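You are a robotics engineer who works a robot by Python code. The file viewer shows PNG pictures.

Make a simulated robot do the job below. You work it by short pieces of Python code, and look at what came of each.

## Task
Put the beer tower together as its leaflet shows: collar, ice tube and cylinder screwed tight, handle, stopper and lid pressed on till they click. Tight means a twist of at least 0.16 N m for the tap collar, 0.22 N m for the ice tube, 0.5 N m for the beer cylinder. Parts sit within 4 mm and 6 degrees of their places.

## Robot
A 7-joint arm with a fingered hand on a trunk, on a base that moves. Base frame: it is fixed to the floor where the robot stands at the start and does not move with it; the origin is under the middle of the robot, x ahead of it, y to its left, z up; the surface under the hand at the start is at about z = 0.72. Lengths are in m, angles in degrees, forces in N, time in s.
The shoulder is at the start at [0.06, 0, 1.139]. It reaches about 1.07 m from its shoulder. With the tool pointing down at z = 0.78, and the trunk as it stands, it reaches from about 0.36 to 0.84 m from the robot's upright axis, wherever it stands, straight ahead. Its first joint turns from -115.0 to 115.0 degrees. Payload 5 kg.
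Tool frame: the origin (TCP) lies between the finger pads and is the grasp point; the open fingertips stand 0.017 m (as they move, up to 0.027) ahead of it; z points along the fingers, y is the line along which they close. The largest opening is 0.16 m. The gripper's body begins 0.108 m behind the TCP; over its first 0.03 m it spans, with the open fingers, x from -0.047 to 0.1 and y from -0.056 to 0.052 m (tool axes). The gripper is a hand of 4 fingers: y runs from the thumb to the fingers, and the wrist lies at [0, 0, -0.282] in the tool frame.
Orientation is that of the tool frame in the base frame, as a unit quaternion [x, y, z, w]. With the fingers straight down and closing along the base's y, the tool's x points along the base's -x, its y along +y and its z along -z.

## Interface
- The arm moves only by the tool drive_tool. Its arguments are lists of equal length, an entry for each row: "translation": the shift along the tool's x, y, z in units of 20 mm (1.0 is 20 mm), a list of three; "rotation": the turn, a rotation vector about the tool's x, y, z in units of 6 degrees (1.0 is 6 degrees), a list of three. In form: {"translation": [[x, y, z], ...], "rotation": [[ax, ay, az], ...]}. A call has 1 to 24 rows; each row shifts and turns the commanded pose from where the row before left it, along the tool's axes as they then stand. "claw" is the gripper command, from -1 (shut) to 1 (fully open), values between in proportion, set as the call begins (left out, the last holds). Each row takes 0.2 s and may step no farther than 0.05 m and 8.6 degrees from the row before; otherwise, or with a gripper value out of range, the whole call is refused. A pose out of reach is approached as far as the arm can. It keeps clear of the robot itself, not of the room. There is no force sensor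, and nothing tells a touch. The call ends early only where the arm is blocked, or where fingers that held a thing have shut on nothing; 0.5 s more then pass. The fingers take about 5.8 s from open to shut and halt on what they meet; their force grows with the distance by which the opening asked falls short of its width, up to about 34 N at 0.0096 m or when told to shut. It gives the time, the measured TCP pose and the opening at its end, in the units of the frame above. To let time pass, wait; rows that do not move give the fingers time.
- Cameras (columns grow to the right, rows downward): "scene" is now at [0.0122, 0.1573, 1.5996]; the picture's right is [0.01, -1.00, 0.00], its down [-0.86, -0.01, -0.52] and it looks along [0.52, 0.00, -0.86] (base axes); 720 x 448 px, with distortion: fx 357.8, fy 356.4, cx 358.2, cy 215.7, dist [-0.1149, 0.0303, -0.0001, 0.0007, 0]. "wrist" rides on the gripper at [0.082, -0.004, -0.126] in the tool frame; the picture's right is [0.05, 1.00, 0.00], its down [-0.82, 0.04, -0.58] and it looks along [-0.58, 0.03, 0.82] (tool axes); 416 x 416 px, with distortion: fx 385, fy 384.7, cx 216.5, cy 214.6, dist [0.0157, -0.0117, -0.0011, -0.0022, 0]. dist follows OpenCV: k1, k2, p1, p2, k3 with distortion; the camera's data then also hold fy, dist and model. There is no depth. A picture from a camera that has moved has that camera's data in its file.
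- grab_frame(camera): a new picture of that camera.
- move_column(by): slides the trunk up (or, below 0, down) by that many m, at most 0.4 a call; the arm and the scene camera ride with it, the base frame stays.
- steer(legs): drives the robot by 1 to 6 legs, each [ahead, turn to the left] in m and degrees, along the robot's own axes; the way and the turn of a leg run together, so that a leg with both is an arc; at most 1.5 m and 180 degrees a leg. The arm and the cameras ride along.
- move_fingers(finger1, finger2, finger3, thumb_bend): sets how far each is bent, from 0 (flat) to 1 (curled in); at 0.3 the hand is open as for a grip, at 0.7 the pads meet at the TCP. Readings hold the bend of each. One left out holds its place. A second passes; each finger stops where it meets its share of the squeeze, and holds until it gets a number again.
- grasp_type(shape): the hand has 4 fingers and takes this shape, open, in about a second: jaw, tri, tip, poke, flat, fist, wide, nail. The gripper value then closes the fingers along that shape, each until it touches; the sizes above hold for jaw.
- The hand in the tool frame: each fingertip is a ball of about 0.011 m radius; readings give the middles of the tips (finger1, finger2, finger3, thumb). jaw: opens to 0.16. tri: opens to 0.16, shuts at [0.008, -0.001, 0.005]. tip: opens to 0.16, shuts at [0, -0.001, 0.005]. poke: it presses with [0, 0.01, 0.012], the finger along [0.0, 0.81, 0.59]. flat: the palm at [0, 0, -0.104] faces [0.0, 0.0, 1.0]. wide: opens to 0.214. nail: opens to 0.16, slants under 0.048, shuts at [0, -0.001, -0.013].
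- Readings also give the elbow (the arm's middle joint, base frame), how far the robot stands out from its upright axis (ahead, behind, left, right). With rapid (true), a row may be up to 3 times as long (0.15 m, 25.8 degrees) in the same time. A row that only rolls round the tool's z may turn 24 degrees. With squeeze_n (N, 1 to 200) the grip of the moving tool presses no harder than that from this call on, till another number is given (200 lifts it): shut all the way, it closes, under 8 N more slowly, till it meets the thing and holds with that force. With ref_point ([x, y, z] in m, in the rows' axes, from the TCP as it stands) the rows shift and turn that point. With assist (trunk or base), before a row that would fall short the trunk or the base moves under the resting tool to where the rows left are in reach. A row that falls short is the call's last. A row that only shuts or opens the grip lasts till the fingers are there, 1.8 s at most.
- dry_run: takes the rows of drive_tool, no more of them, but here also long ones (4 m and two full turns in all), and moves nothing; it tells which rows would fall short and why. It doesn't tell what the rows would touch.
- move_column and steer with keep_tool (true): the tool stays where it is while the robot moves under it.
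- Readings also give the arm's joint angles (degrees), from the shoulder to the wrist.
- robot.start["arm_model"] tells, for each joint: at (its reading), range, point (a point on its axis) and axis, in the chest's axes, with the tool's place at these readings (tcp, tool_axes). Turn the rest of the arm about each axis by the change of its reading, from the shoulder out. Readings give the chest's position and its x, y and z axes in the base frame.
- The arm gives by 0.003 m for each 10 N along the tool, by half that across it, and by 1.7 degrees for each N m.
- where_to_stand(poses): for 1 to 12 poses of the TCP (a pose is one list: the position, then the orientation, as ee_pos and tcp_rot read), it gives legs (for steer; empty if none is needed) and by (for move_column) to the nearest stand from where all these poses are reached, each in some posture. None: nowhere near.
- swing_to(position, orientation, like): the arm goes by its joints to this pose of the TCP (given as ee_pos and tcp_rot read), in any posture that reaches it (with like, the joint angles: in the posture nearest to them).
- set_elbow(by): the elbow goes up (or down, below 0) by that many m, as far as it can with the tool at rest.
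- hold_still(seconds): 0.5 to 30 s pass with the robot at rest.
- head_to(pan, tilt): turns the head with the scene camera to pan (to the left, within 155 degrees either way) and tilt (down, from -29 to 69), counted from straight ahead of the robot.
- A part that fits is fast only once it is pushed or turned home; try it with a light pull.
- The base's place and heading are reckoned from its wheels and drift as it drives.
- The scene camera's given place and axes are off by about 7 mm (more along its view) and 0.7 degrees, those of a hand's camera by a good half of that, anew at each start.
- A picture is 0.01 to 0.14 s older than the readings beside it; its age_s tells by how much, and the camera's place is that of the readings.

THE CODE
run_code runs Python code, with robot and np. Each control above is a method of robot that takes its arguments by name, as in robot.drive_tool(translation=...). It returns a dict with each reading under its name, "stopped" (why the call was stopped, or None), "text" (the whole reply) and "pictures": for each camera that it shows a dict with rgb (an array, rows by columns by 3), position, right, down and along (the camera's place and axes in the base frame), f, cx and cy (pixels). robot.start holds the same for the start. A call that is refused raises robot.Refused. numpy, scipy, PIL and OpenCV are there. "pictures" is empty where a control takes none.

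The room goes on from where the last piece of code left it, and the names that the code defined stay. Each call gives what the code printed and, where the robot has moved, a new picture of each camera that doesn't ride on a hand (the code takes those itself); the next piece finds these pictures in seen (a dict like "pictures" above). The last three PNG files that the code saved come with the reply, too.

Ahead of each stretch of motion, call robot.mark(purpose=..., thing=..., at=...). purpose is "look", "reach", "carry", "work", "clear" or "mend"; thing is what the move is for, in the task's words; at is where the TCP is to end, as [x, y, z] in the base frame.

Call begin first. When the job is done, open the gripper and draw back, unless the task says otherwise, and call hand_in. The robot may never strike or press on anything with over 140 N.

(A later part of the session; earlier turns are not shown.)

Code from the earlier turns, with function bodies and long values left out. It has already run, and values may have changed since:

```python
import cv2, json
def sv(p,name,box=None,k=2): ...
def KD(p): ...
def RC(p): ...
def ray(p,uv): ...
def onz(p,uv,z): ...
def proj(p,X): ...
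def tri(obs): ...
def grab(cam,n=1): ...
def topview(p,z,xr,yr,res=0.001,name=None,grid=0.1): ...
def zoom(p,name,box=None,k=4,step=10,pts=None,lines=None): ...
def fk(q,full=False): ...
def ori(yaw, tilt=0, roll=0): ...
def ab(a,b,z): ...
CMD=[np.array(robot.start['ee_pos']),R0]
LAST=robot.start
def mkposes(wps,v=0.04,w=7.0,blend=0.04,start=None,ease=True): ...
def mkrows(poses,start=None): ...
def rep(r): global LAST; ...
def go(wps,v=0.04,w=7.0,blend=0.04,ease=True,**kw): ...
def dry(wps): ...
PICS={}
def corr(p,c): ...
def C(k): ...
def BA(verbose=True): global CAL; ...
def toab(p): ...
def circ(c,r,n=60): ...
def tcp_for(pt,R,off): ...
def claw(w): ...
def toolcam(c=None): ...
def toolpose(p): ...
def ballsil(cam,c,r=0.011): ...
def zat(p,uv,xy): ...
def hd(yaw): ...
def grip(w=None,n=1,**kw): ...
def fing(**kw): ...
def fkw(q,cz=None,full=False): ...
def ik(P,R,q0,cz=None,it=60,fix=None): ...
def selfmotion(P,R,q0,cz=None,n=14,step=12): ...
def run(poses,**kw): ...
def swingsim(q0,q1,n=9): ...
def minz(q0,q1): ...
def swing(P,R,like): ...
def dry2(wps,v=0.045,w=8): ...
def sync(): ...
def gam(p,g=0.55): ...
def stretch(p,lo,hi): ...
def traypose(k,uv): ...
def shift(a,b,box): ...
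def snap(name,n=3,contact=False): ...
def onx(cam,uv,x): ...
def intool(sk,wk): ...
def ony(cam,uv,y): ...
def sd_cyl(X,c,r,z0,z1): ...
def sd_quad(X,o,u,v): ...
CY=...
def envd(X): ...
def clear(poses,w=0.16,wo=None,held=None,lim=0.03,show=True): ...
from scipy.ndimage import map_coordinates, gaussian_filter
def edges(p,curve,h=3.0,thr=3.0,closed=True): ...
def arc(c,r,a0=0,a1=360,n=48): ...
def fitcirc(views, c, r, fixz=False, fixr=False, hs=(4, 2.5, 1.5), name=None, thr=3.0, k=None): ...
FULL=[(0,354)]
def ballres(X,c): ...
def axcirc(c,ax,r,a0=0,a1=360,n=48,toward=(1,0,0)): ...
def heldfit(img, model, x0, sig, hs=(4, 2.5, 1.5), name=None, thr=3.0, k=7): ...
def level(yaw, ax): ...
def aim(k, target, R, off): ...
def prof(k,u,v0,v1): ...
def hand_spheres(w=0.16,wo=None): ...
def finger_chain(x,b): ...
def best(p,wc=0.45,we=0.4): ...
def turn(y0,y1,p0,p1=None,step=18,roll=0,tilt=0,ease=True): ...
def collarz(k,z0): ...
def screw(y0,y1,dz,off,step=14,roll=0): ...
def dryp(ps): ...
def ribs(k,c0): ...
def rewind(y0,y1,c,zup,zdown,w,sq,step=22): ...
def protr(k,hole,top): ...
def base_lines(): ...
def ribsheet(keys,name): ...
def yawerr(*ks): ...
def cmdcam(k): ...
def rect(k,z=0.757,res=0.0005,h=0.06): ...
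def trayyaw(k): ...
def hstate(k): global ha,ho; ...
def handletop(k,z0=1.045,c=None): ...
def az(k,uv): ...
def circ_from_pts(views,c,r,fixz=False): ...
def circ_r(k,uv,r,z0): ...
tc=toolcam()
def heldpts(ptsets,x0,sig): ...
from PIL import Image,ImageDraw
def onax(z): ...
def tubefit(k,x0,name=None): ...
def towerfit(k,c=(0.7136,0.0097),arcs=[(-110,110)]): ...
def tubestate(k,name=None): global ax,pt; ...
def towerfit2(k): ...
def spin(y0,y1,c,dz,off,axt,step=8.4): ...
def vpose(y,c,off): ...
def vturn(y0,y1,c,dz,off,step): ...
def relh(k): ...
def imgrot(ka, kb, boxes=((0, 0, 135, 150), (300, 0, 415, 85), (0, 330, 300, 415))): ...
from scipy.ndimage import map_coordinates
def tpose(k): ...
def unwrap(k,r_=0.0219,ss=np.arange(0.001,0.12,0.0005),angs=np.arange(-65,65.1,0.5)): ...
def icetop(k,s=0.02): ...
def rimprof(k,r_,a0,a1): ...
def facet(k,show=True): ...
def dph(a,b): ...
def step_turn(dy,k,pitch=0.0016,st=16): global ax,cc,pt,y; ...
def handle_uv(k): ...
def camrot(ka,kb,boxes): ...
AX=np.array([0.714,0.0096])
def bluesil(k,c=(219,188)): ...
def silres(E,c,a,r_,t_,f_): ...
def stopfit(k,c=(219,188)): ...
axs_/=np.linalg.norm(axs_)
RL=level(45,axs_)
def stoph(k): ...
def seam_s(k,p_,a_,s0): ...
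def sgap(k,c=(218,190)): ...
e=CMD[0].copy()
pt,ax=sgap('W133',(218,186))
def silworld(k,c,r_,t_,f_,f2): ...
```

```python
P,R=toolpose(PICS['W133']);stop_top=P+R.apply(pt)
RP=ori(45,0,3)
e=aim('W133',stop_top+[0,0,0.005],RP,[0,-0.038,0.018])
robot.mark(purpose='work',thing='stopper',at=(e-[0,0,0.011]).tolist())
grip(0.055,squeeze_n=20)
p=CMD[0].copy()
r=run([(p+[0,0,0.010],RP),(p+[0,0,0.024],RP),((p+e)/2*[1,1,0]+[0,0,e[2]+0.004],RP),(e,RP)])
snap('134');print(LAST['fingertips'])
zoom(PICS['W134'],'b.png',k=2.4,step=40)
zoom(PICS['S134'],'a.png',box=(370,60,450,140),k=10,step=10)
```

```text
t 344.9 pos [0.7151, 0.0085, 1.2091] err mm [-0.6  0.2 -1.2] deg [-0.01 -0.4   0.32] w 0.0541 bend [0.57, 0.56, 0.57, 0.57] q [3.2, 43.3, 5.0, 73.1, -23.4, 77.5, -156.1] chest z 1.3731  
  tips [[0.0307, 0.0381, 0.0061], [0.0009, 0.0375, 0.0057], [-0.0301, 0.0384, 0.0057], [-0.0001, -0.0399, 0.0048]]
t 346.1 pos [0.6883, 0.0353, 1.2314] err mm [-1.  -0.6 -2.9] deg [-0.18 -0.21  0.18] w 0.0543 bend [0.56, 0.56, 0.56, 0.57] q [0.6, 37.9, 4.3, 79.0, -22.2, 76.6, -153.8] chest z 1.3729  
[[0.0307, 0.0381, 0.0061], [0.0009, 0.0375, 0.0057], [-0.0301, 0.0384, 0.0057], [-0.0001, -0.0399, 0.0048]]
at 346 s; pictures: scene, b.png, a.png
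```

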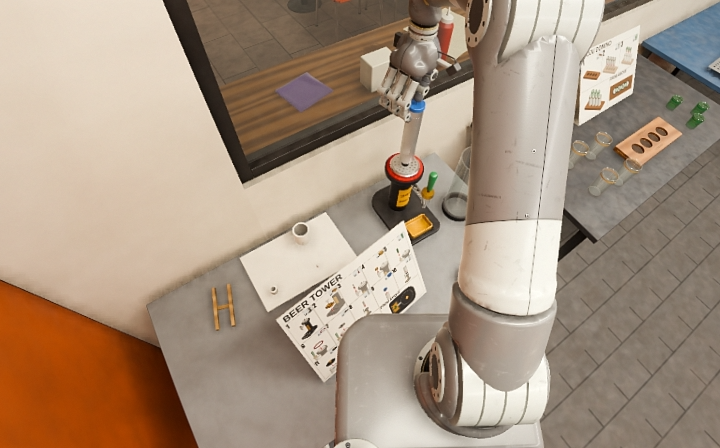

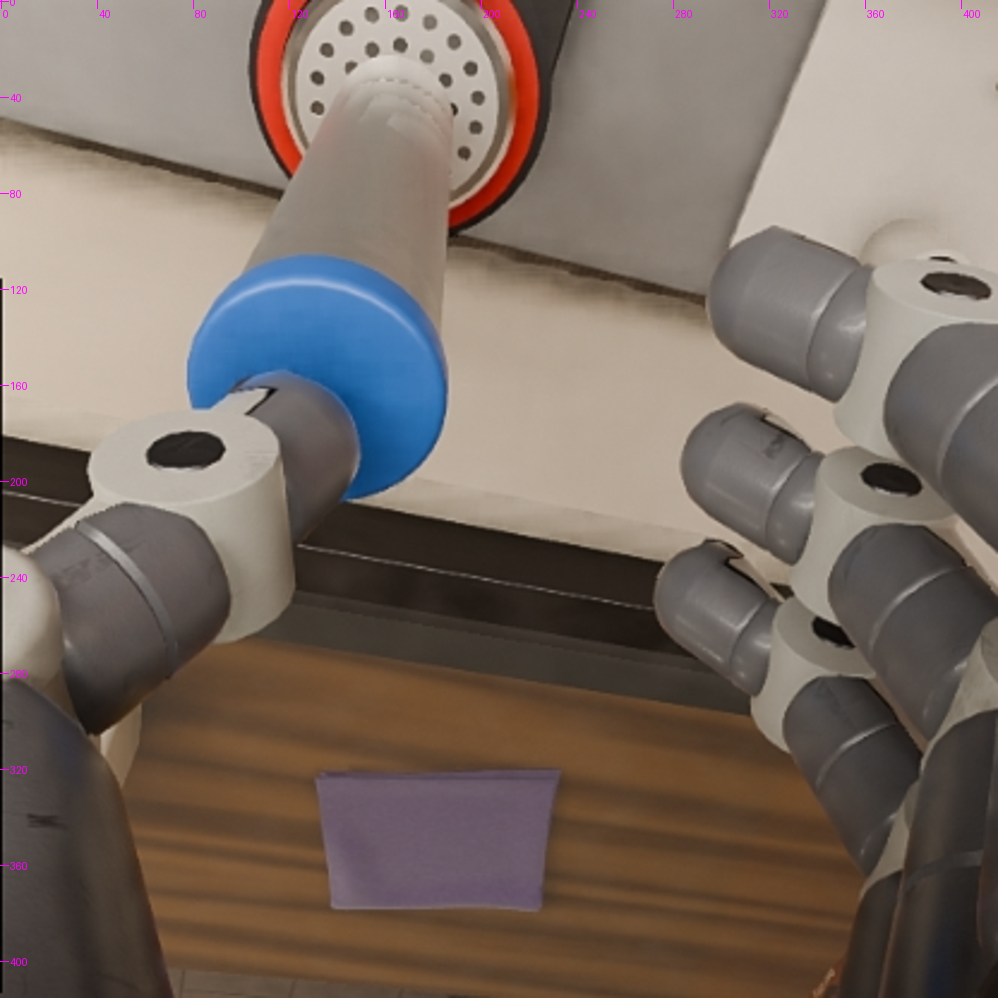

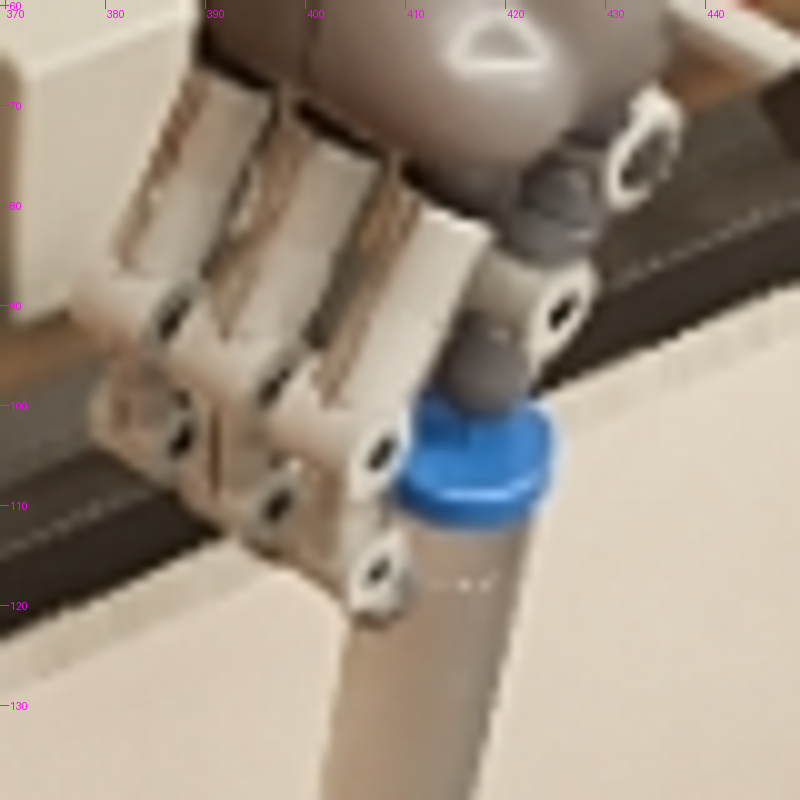

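```python
e=CMD[0].copy()
r=run([(e+[0,0,-d],RP) for d in (0.004,0.008,0.0105,0.0125)])
snap('135',contact=True);print(LAST['fingertips'])
def stop_rel(k):
    a=fitcirc([(k,[(-70,70)])],np.r_[AX,1.197],0.024,fixz=True,fixr=True,hs=(6,4,2.5,1.5))
    a=fitcirc([(k,[(-75,75)])],a[:3],0.0236,fixr=True,hs=(2,1.5,1))
    d=fitcirc([(k,[(-130,130)])],np.r_[a[:2],0.963],0.0401,fixz=True,fixr=True,hs=(3,2,1.5));d=fitcirc([(k,[(-130,130)])],d[:3],0.0401,fixr=True,hs=(1.5,1));print('  =>',a[:3]-d[:3])
stop_rel('W134');stop_rel('W135')
zoom(PICS['W135'],'b.png',k=2.4,step=40)
zoom(PICS['S135'],'a.png',box=(370,60,450,140),k=10,step=10)
print(shift(PICS['S134'],PICS['S135'],(412,107,428,116)),shift(PICS['S134'],PICS['S135'],(380,150,440,200)))
```

```text
t 347.0 pos [0.6886, 0.0351, 1.2258] err mm [-0.7 -0.8  4. ] deg [-0.6  -1.    0.28] w 0.055 bend [0.56, 0.56, 0.56, 0.56] q [0.4, 38.1, 4.3, 79.6, -22.1, 74.9, -152.7] chest z 1.375  
[[0.0307, 0.0381, 0.0061], [0.0009, 0.0375, 0.0057], [-0.0301, 0.0384, 0.0057], [0.0007, -0.0389, 0.004]]
circle [0.7153 0.0105 1.197  0.024 ] n [23] med 0.08
code38:26: RuntimeWarning: invalid value encountered in divide
  cc=proj(p,arc(x[:3],x[3],0,360,721));j=np.linalg.norm(e[:,None]-cc[None,:-1],axis=2).argmin(1);t=cc[j+1]-cc[j];t/=np.linalg.norm(t,axis=1,keepdims=True);d=e-cc[j];R.append(d[:,0]*t[:,1]-d[:,1]*t[:,0])
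circle [0.714  0.0098 1.1998 0.0236] n [23] med 0.15
circle [0.715  0.0104 0.963  0.0401] n [33] med 0.09
circle [0.715  0.0104 0.9633 0.0401] n [34] med 0.08
  => [-0.0009 -0.0005  0.2365]
circle [0.7143 0.0096 1.197  0.024 ] n [22] med 0.15
circle [0.7139 0.0093 1.1971 0.0236] n [25] med 0.11
circle [0.715  0.0091 0.963  0.0401] n [33] med 0.09
circle [0.7151 0.0092 0.9621 0.0401] n [33] med 0.08
  => [-0.0012  0.0001  0.235 ]
(array([-0.36,  0.09], dtype=float32), 0.939) (array([-0.13, -0.03], dtype=float32), 0.993)
at 347 s; pictures: scene, b.png, a.png
```

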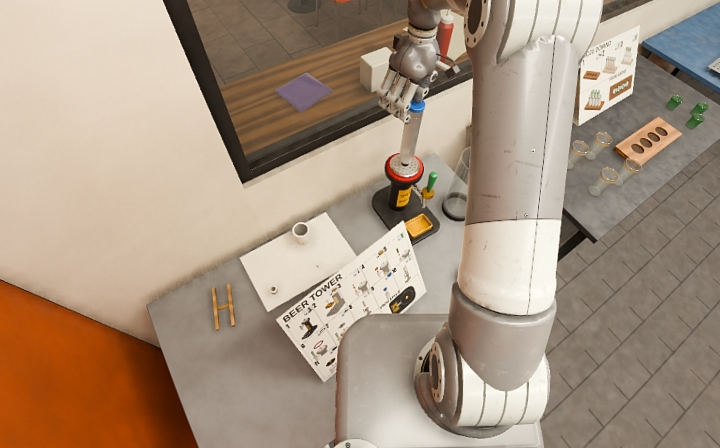

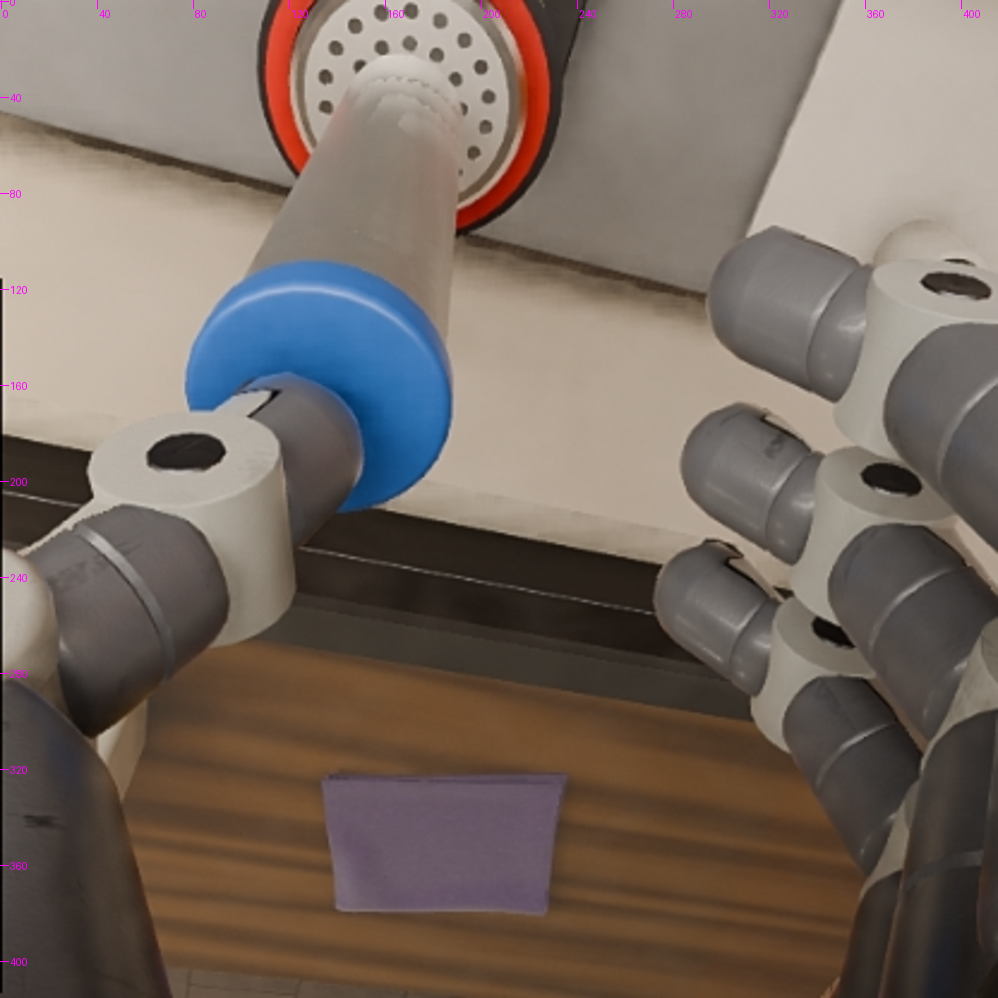

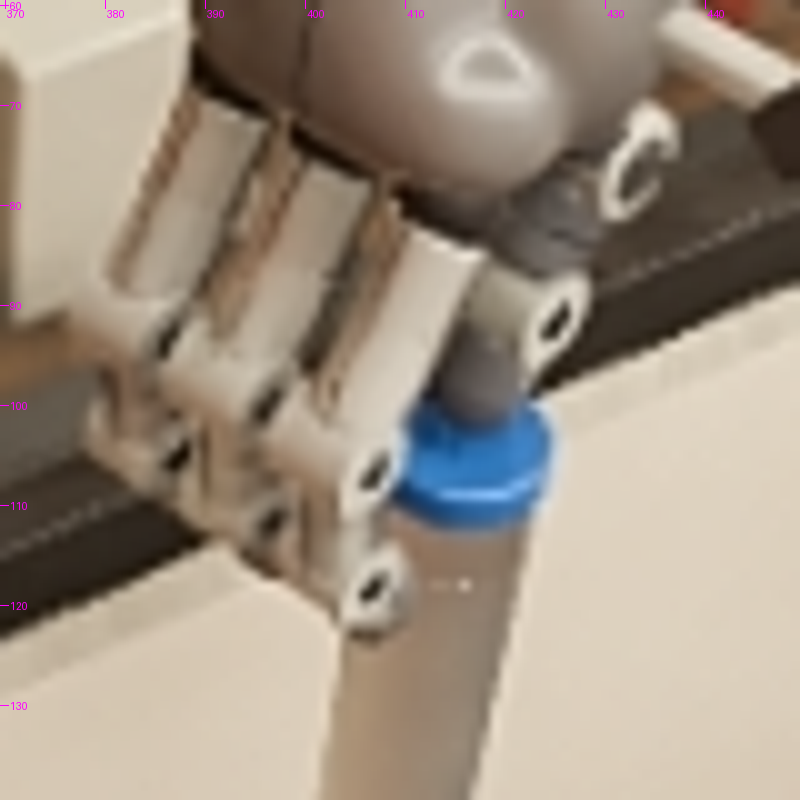

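```python
CYC=np.array([0.697,-0.209])
def cyllines(k,c,zt,r_): return [proj(C(k),arc(np.r_[c,z],rr)) for z,rr in ((zt,r_),(0.7215,r_+0.003))]
zoom(PICS['S82'],'a.png',box=(445,75,545,195),k=8,step=10,lines=cyllines('S82',CYC,0.97,0.055))
zoom(PICS['S127'],'b.png',box=(425,135,510,230),k=10,step=10,lines=cyllines('S127',CYC,0.97,0.055))
out=[]
for k in PICS:
    if k[0]=='W':
        c=C(k);X=np.r_[CYC,0.97];d=X-c['position']
        if d@c['along']>0.6*np.linalg.norm(d):
            uv=np.ravel(proj(c,X[None]))
            if -20<uv[0]<436 and -20<uv[1]<436: out.append(k);print(k,np.round(uv),round(np.linalg.norm(d),2),end=' | ')
out=out[:9];sheet=Image.new('RGB',(3*416,3*416))
for i,k in enumerate(out):
    im=Image.fromarray(np.clip(PICS[k]['rgb'],0,255).astype(np.uint8));ImageDraw.Draw(im).text((4,4),k,fill=(255,0,255));sheet.paste(im,((i%3)*416,(i//3)*416))
sheet.save('c.png')
```

```text
W11 [ 70. 171.] 0.31 | W12 [ -1. 337.] 0.28 | W37 [414. 398.] 0.27 | W108 [240. 277.] 0.43 | W116 [129. 264.] 0.42 | W117 [178. 276.] 0.42 |
at 347 s; pictures: a.png, b.png, c.png
```

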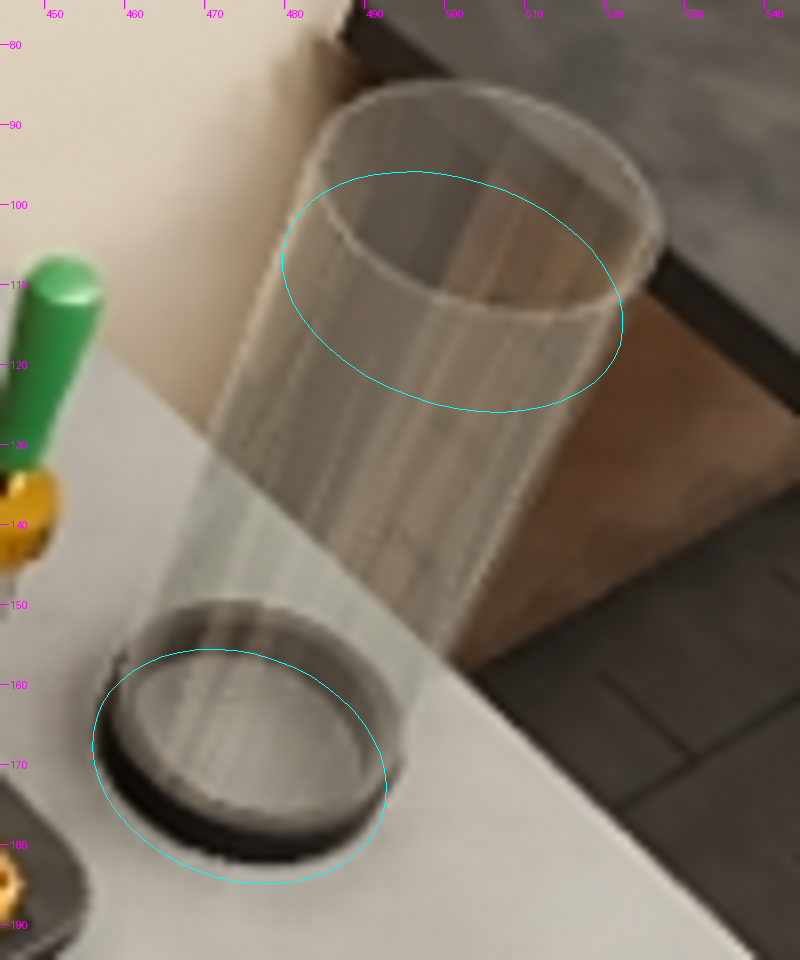

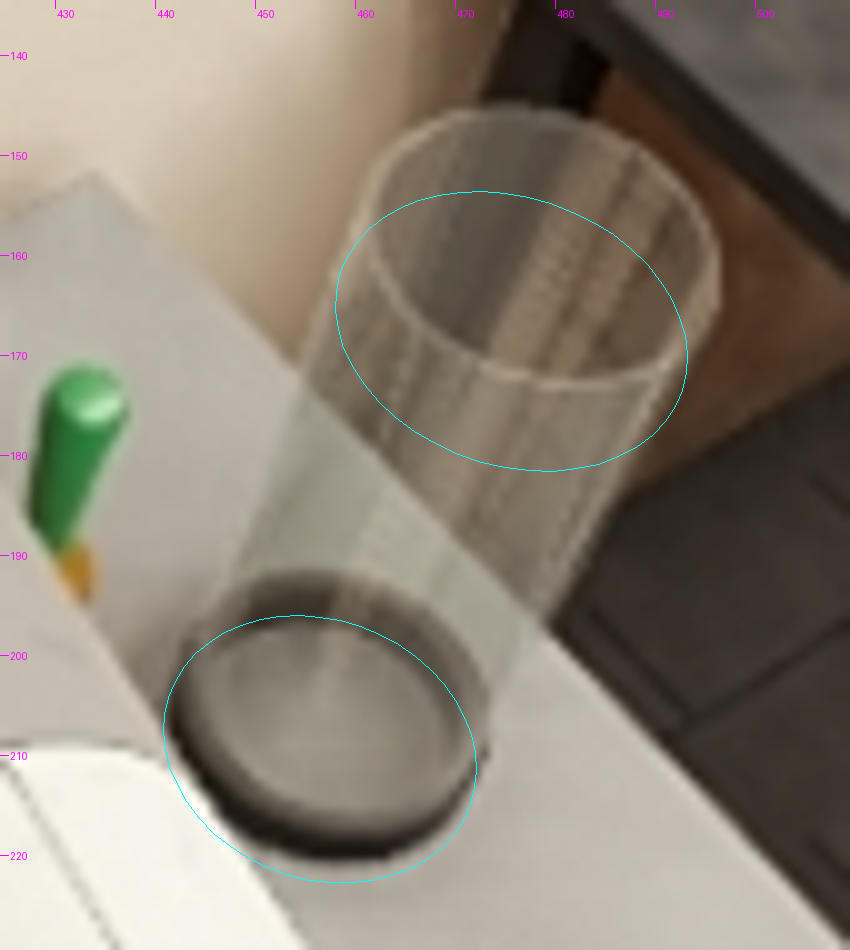

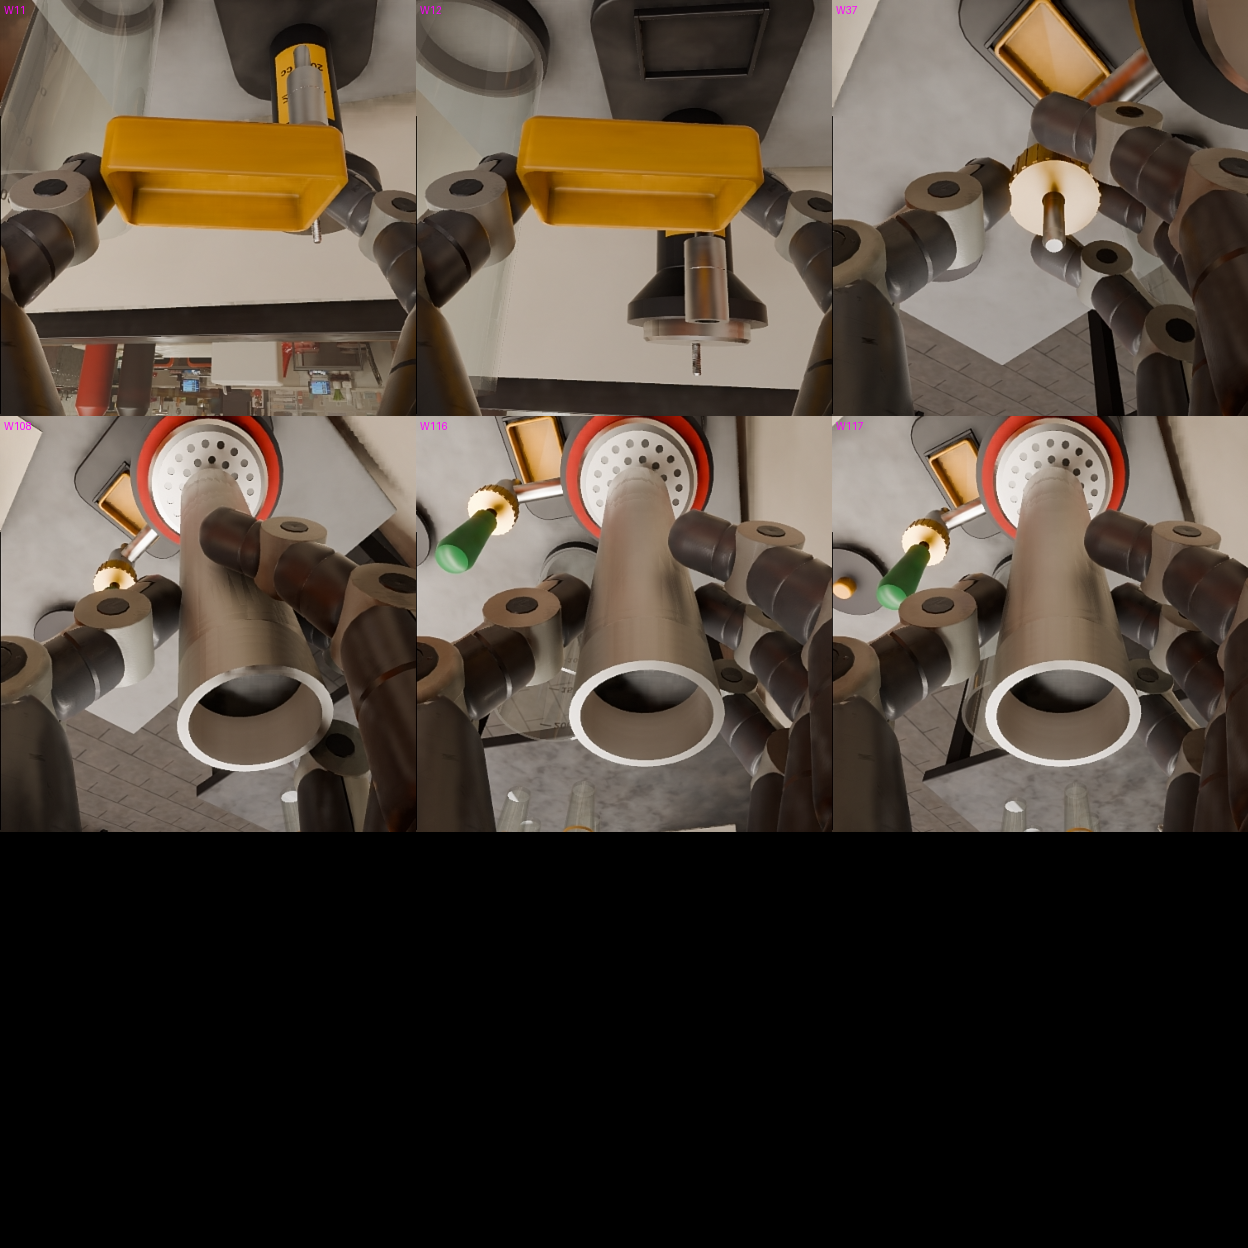

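```python
x=circ_from_pts([('S82',[(500,84.7),(484,94),(510,113.3),(527,103),(492,106.5),(519,90.5),(488,87.5),(523,110.5)]),('S127',[(476,145),(461,156),(482,173),(496.3,162),(467,167.7),(490,150.3),(465,148.5)]),('W116',[(77.5,288),(128,322),(95,310)])],[0.70,-0.21,1.01],0.055);print(x)
b=circ_from_pts([('S82',[(478,182.5),(457,168),(464,177.5),(490,177.5)]),('S127',[(458,220.5),(441.5,208),(448,217),(469,217)]),('W116',[(163,125),(135,137),(178,127)])],[0.70,-0.21,0.7215],0.057,True);print(b)
CYC=(x[:2]+b[:2])/2;CH=x[2]-0.7215;print(CH)
zoom(PICS['W12'],'a.png',box=(0,0,160,130),k=6,step=20,lines=[proj(C('W12'),arc(np.r_[b[:2],z],b[3])) for z in (0.7215,0.7415)])
zoom(PICS['W116'],'b.png',box=(60,110,200,340),k=4,step=20,lines=[proj(C('W116'),arc(x[:3],x[3])),proj(C('W116'),arc(b[:3],b[3]))])
q0=LAST['joint angles']
for yaw in (45,20,0,-30,-60):
    for z in (1.45,1.47,1.49,1.51):
        q,e=ik([AX[0],AX[1],z],ori(yaw),np.array(q0)+[0,0,0,0,0,0,45-yaw]);print(yaw,z,np.round(q),round(e,4))
```

```text
[ 0.7075 -0.2118  1.0001  0.0539]
[ 0.7089 -0.2118  0.7215  0.0592]
0.2786002637384284
45 1.45 [  -0.   37.    1.   48.  -40.  117. -173.] 0.0
45 1.47 [  -1.   39.    1.   43.  -43.  122. -176.] 0.0
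45 1.49 [  -1.   40.   -0.   37.  -47.  129. -181.] 0.0
45 1.51 [  -1.   43.   -2.   28.  -52.  139. -188.] 0.0
20 1.45 [  -0.   37.    1.   48.  -40.  117. -148.] 0.0
20 1.47 [  -1.   39.    1.   43.  -43.  122. -151.] 0.0
20 1.49 [  -1.   40.   -0.   37.  -47.  129. -156.] 0.0
20 1.51 [  -1.   43.   -2.   28.  -52.  139. -163.] 0.0
0 1.45 [  -0.   37.    1.   48.  -40.  117. -128.] 0.0
0 1.47 [  -1.   39.    1.   43.  -43.  122. -131.] 0.0
0 1.49 [  -1.   40.   -0.   37.  -47.  129. -136.] 0.0
0 1.51 [  -1.   43.   -2.   28.  -52.  139. -143.] 0.0
-30 1.45 [ -0.  37.   1.  48. -40. 117. -98.] 0.0
-30 1.47 [  -1.   39.    1.   43.  -43.  122. -101.] 0.0
-30 1.49 [  -1.   40.   -0.   37.  -47.  129. -106.] 0.0
-30 1.51 [  -1.   43.   -2.   28.  -52.  139. -113.] 0.0
-60 1.45 [ -0.  37.   1.  48. -40. 117. -68.] 0.0
-60 1.47 [ -1.  39.   1.  43. -43. 122. -71.] 0.0
-60 1.49 [ -1.  40.  -0.  37. -47. 129. -76.] 0.0
-60 1.51 [ -1.  43.  -2.  28. -52. 139. -83.] 0.0
at 347 s; pictures: a.png, b.png
```

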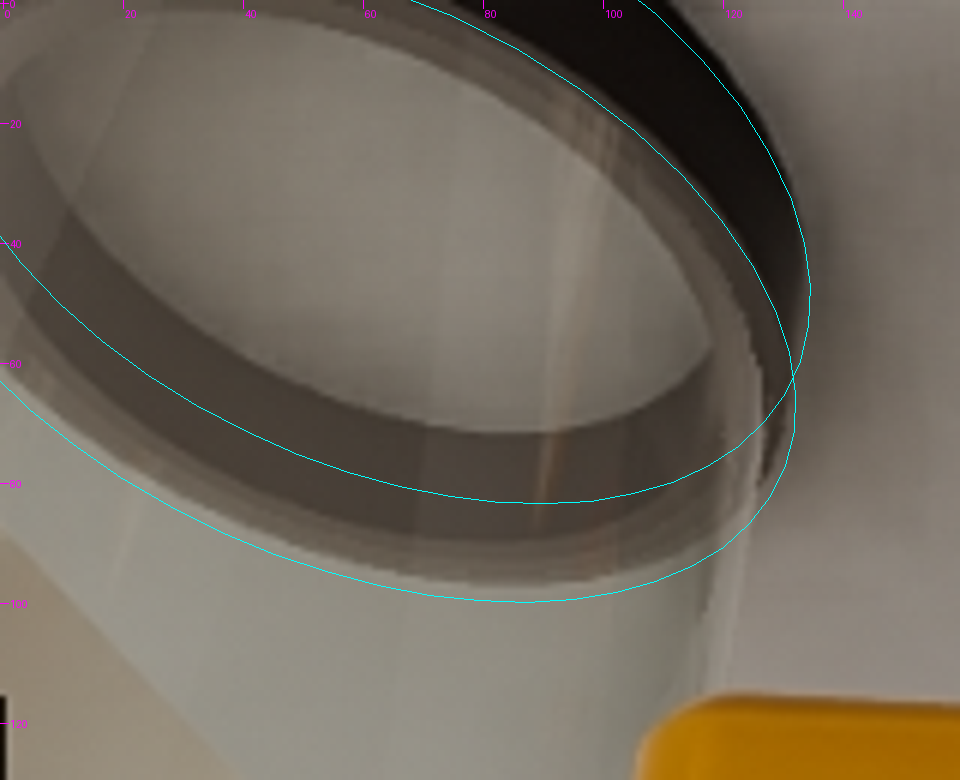

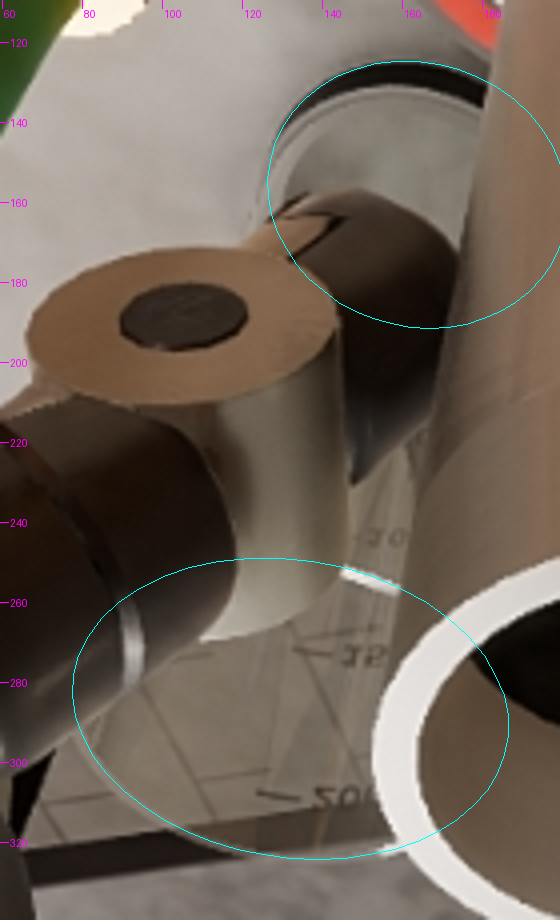

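```python
CY.pop('stopper',None);CY['tube']=(AX,0.024,0.97,1.207);CY['cylinder']=(CYC,0.0545,0.72,1.001)
RC_=ori(28,0,1)
p=CMD[0].copy()
robot.mark(purpose='clear',thing='stopper',at=(p+[0,0,0.02]).tolist())
r=run([(p+[0,0,0.008],RP),(p+[0,0,0.02],RP)])
wps=[([0.695,0.0,1.262],ori(42,0,2)),([CYC[0],-0.17,1.25],ori(32,0,1)),([CYC[0],CYC[1],1.17],RC_),([CYC[0],CYC[1],1.045],RC_)]
ok=dry2(wps);ps=mkposes(wps,0.035,6,0.03);d=clear(ps,0.15);d2=clear(ps[:5],0.06);print(len(ps))
d3=clear([(np.r_[CYC,z],RC_) for z in (1.0,0.98,0.965)],0.15);d3=clear([(np.r_[CYC,z],RC_) for z in (0.965,)],0.108)
if ok and min(d.values())>0.005:
    robot.mark(purpose='reach',thing='beer cylinder',at=[CYC[0],CYC[1],0.97])
    r=run(ps,claw=claw(0.145));snap('136')
    zoom(PICS['W136'],'b.png',k=2.4,step=40,lines=[proj(C('W136'),arc(np.r_[CYC,1.0005],0.054))])
    zoom(PICS['S136'],'a.png',box=(370,80,450,200),k=8,step=10)
```

```text
t 347.9 pos [0.687, 0.0358, 1.2399] err mm [-2.3 -0.1 -1.9] deg [-0.07 -0.16  0.33] w 0.055 bend [0.56, 0.56, 0.56, 0.56] q [0.7, 37.3, 4.5, 78.6, -22.7, 78.0, -154.1] chest z 1.3752  
10 rows: every row is in reach
fingertips at the last pose, as now bent (base frame): [[0.665, -0.192, 1.038], [0.691, -0.178, 1.039], [0.717, -0.164, 1.039], [0.728, -0.248, 1.039]]
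clear: {}
clear: {'tube': (21, 0, [0, -43, 4])}
15
clear: {'cylinder': (11, 2, [0, -81, -44])}
clear: {'cylinder': (-1, 0, [0, -68, -17])}
t 351.5 pos [0.709, -0.2115, 1.0435] err mm [ 0.8  0.3 -1.5] deg [ 0.01 -0.25  0.01] w 0.1435 bend [0.34, 0.34, 0.34, 0.34] q [18.3, 59.0, 0.0, 69.4, -15.3, 60.9, -153.4] chest z 1.375
at 351 s; pictures: scene, b.png, a.png
```

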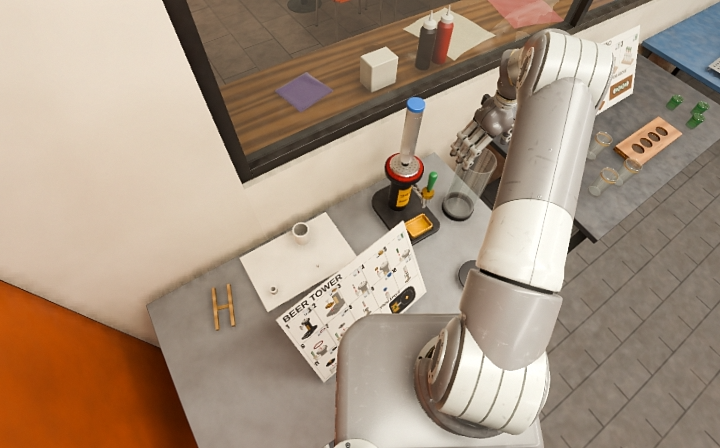

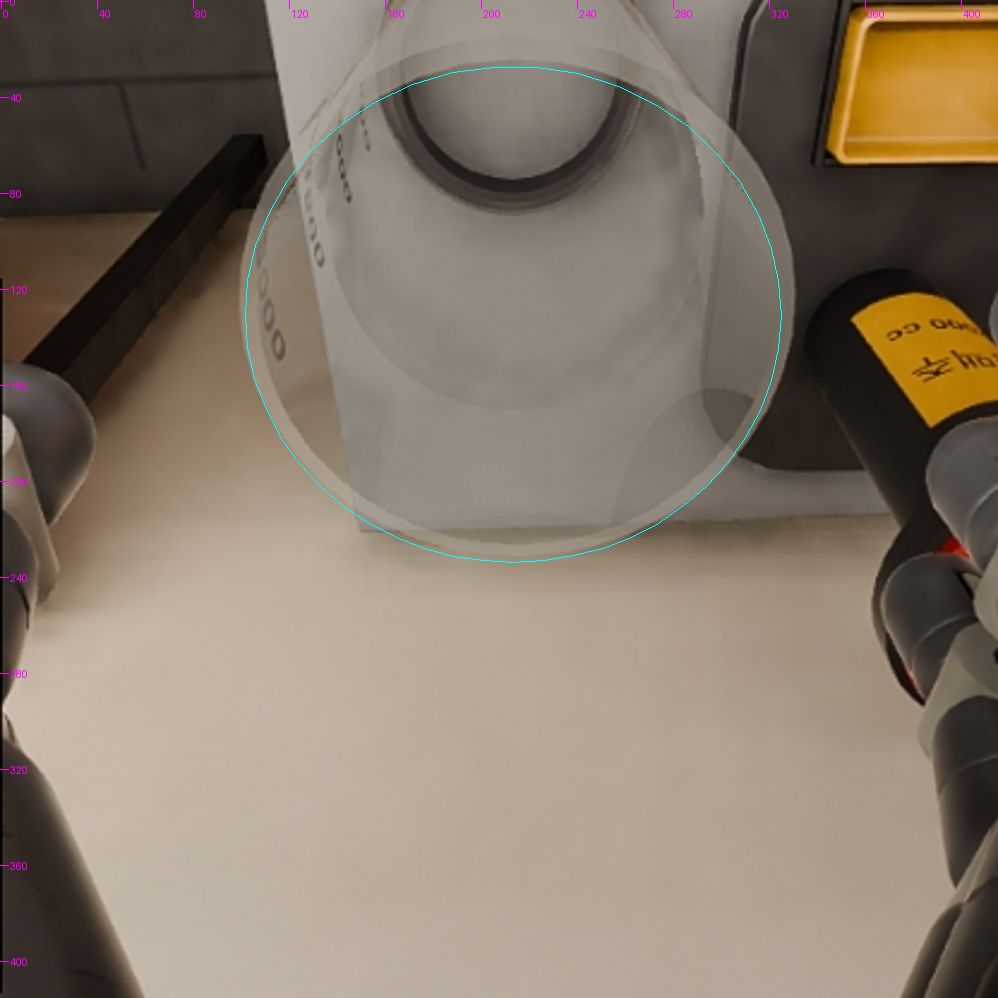

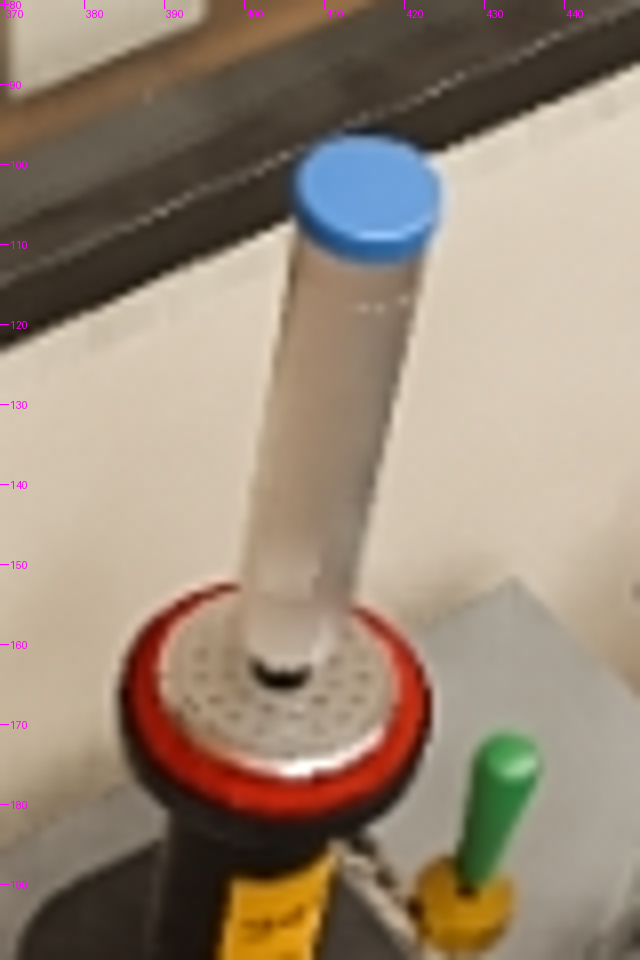

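```python
x=circ_from_pts([('W136',[(99.5,122),(331,122),(214,231.5),(215,15.5),(300,48),(122,62),(140,211)])],[0.706,-0.212,1.0015],0.055,True);print(x)
t=fitcirc([('W136',FULL)],x[:3],x[3],fixz=True,hs=(2,1.5,1),thr=1.2,name='a.png')
t2=fitcirc([('W136',FULL)],t[:3],t[3]-0.0035,fixz=True,hs=(3,2,1.5,1),thr=1.2)
x=circ_from_pts([('W136',[(212,74.5),(169,39),(256,39),(180,61),(245,59)])],[0.706,-0.212,0.7215],0.048,True);print(x)
b=fitcirc([('W136',[(100,260)])],x[:3],x[3],fixz=True,hs=(2,1.5,1),name='b.png')
CYC=t[:2].copy();CY['cylinder']=(CYC,0.055,0.72,1.0015)
e=aim('W136',np.r_[CYC,0.962],RC_,[0,-0.0015,0.005])
ps=[(e+[0,0,d],RC_) for d in (0.068,0.048,0.026,0.008,0)]
d=clear(ps,0.144)
r=run(ps);snap('137')
zoom(PICS['W137'],'c.png',k=2.4,step=40,lines=[proj(C('W137'),arc(t[:3],t[3])),proj(C('W137'),arc(b[:3],b[3]))])
```

```text
[ 0.7054 -0.2126  1.0015  0.0555]
circle [ 0.7046 -0.213   1.0015  0.0551] n [54] med 0.13
circle [ 0.7046 -0.213   1.0015  0.0515] n [48] med 0.15
[ 0.7045 -0.2137  0.7215  0.0485]
circle [ 0.7044 -0.2131  0.7215  0.0476] n [26] med 0.12
clear: {'cylinder': (9, 4, [0, -79, -44])}
t 352.8 pos [0.7036, -0.2097, 0.9676] err mm [ 0.   2.6 -0.7] deg [ 0.12 -0.22  0.01] w 0.1435 bend [0.34, 0.34, 0.34, 0.34] q [18.0, 66.2, -0.7, 67.7, -12.4, 54.5, -152.2] chest z 1.3736
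at 353 s; pictures: scene, a.png, b.png, c.png
```

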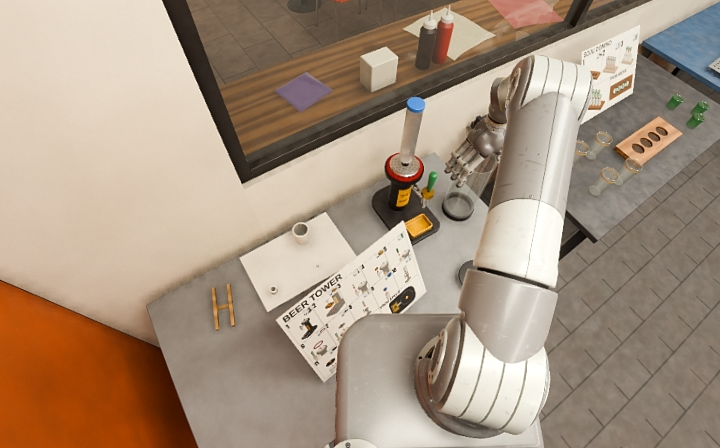

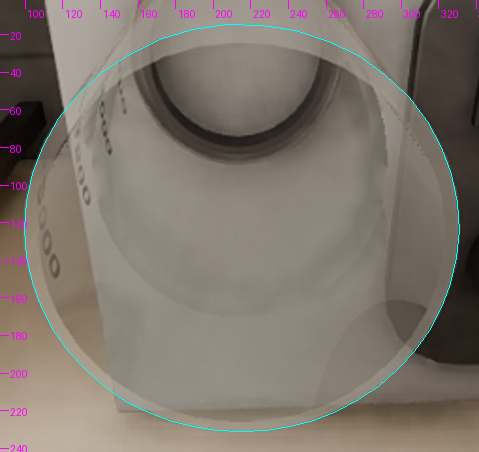

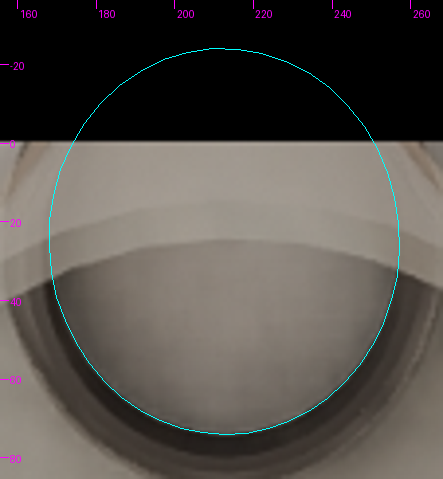

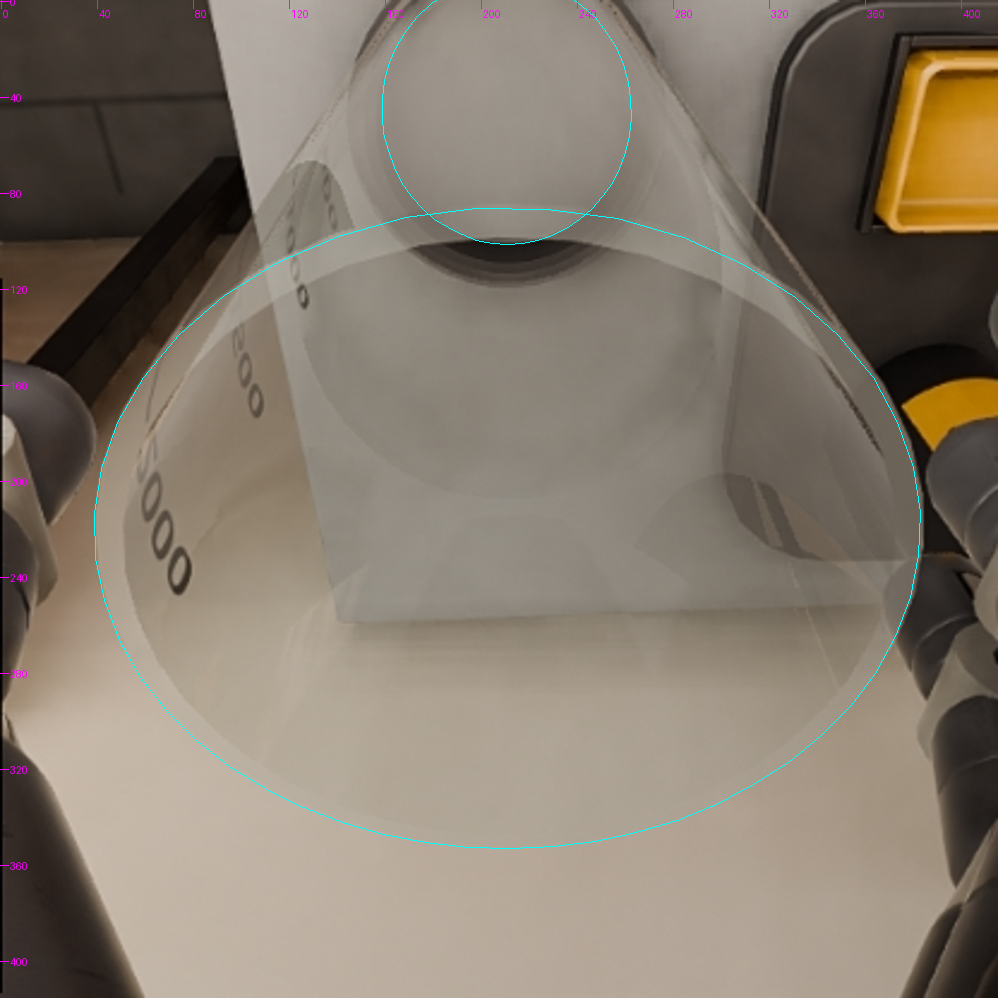

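```python
CM=[(0,0.0551,[(0,360)]),(0,0.0515,[(0,360)])]
P,R=toolpose(PICS['W137']);a0=R.inv().apply([0,0,-1.]);p0=R.inv().apply(t[:3]-P);print(p0,np.degrees(a0[:2]))
pt,ax=heldfit(PICS['W137'],CM,list(p0)+list(a0[:2]),[.01,.01,.01,.3,.3],hs=(3,2,1.5),thr=1.0)
rr=fitcirc([('W137',[(150,210)])],np.r_[CYC,0.7415],0.0555,fixz=True,hs=(3,2,1.5));rr=fitcirc([('W136',[(110,250)])],np.r_[CYC,0.7415],0.0555,fixz=True,hs=(3,2,1.5))
e=CMD[0]+RC_.apply([pt[0],pt[1]+0.0005,0]);print(e-CMD[0])
r=run([(e,RC_)],claw=-1,squeeze_n=22)
r=grip(0)
snap('138',contact=True)
pt,ax=heldfit(PICS['W138'],CM,[0,0.001,pt[2]]+list(ax[:2]),[.01,.01,.01,.3,.3],hs=(6,4,3,2,1.5),thr=1.0,name='a.png')
zoom(PICS['W138'],'b.png',k=2.4,step=40)
```

```text
[-0.0004 -0.0008 -0.0336] [ 0.1051 -0.9971]
held [ 0.     -0.0005 -0.0336] lean [ 0.1608 -1.0256] [(68, -0.1, 0.17), (60, 0.12, 0.2)]
circle [ 0.7154 -0.2082  0.7415  0.0462] n [8] med 0.13
circle [ 0.7058 -0.2134  0.7415  0.0556] n [21] med 0.1
[ 0. -0. -0.]
t 355.7 pos [0.7038, -0.2097, 0.9678] err mm [ 0.2  2.7 -0.5] deg [ 0.2  -0.08  0.02] w 0.0952 bend [0.48, 0.44, 0.48, 0.45] q [18.1, 66.2, -0.6, 67.5, -12.4, 54.7, -152.4] chest z 1.3736  
t 356.0 pos [0.7037, -0.2096, 0.9679] err mm [ 0.1  2.8 -0.4] deg [ 0.2  -0.08  0.02] w 0.0951 bend [0.48, 0.44, 0.48, 0.45] q [18.1, 66.2, -0.6, 67.5, -12.4, 54.7, -152.4] chest z 1.3736  
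  tips [[0.0303, 0.055, 0.0063], [0.0004, 0.0627, 0.006], [-0.0303, 0.0547, 0.0058], [0.0006, -0.0647, 0.0043]]
held [ 0.0003  0.0008 -0.0337] lean [ 0.2295 -1.3498] [(64, -0.09, 0.19), (61, 0.14, 0.2)]
at 356 s; pictures: scene, a.png, b.png
```

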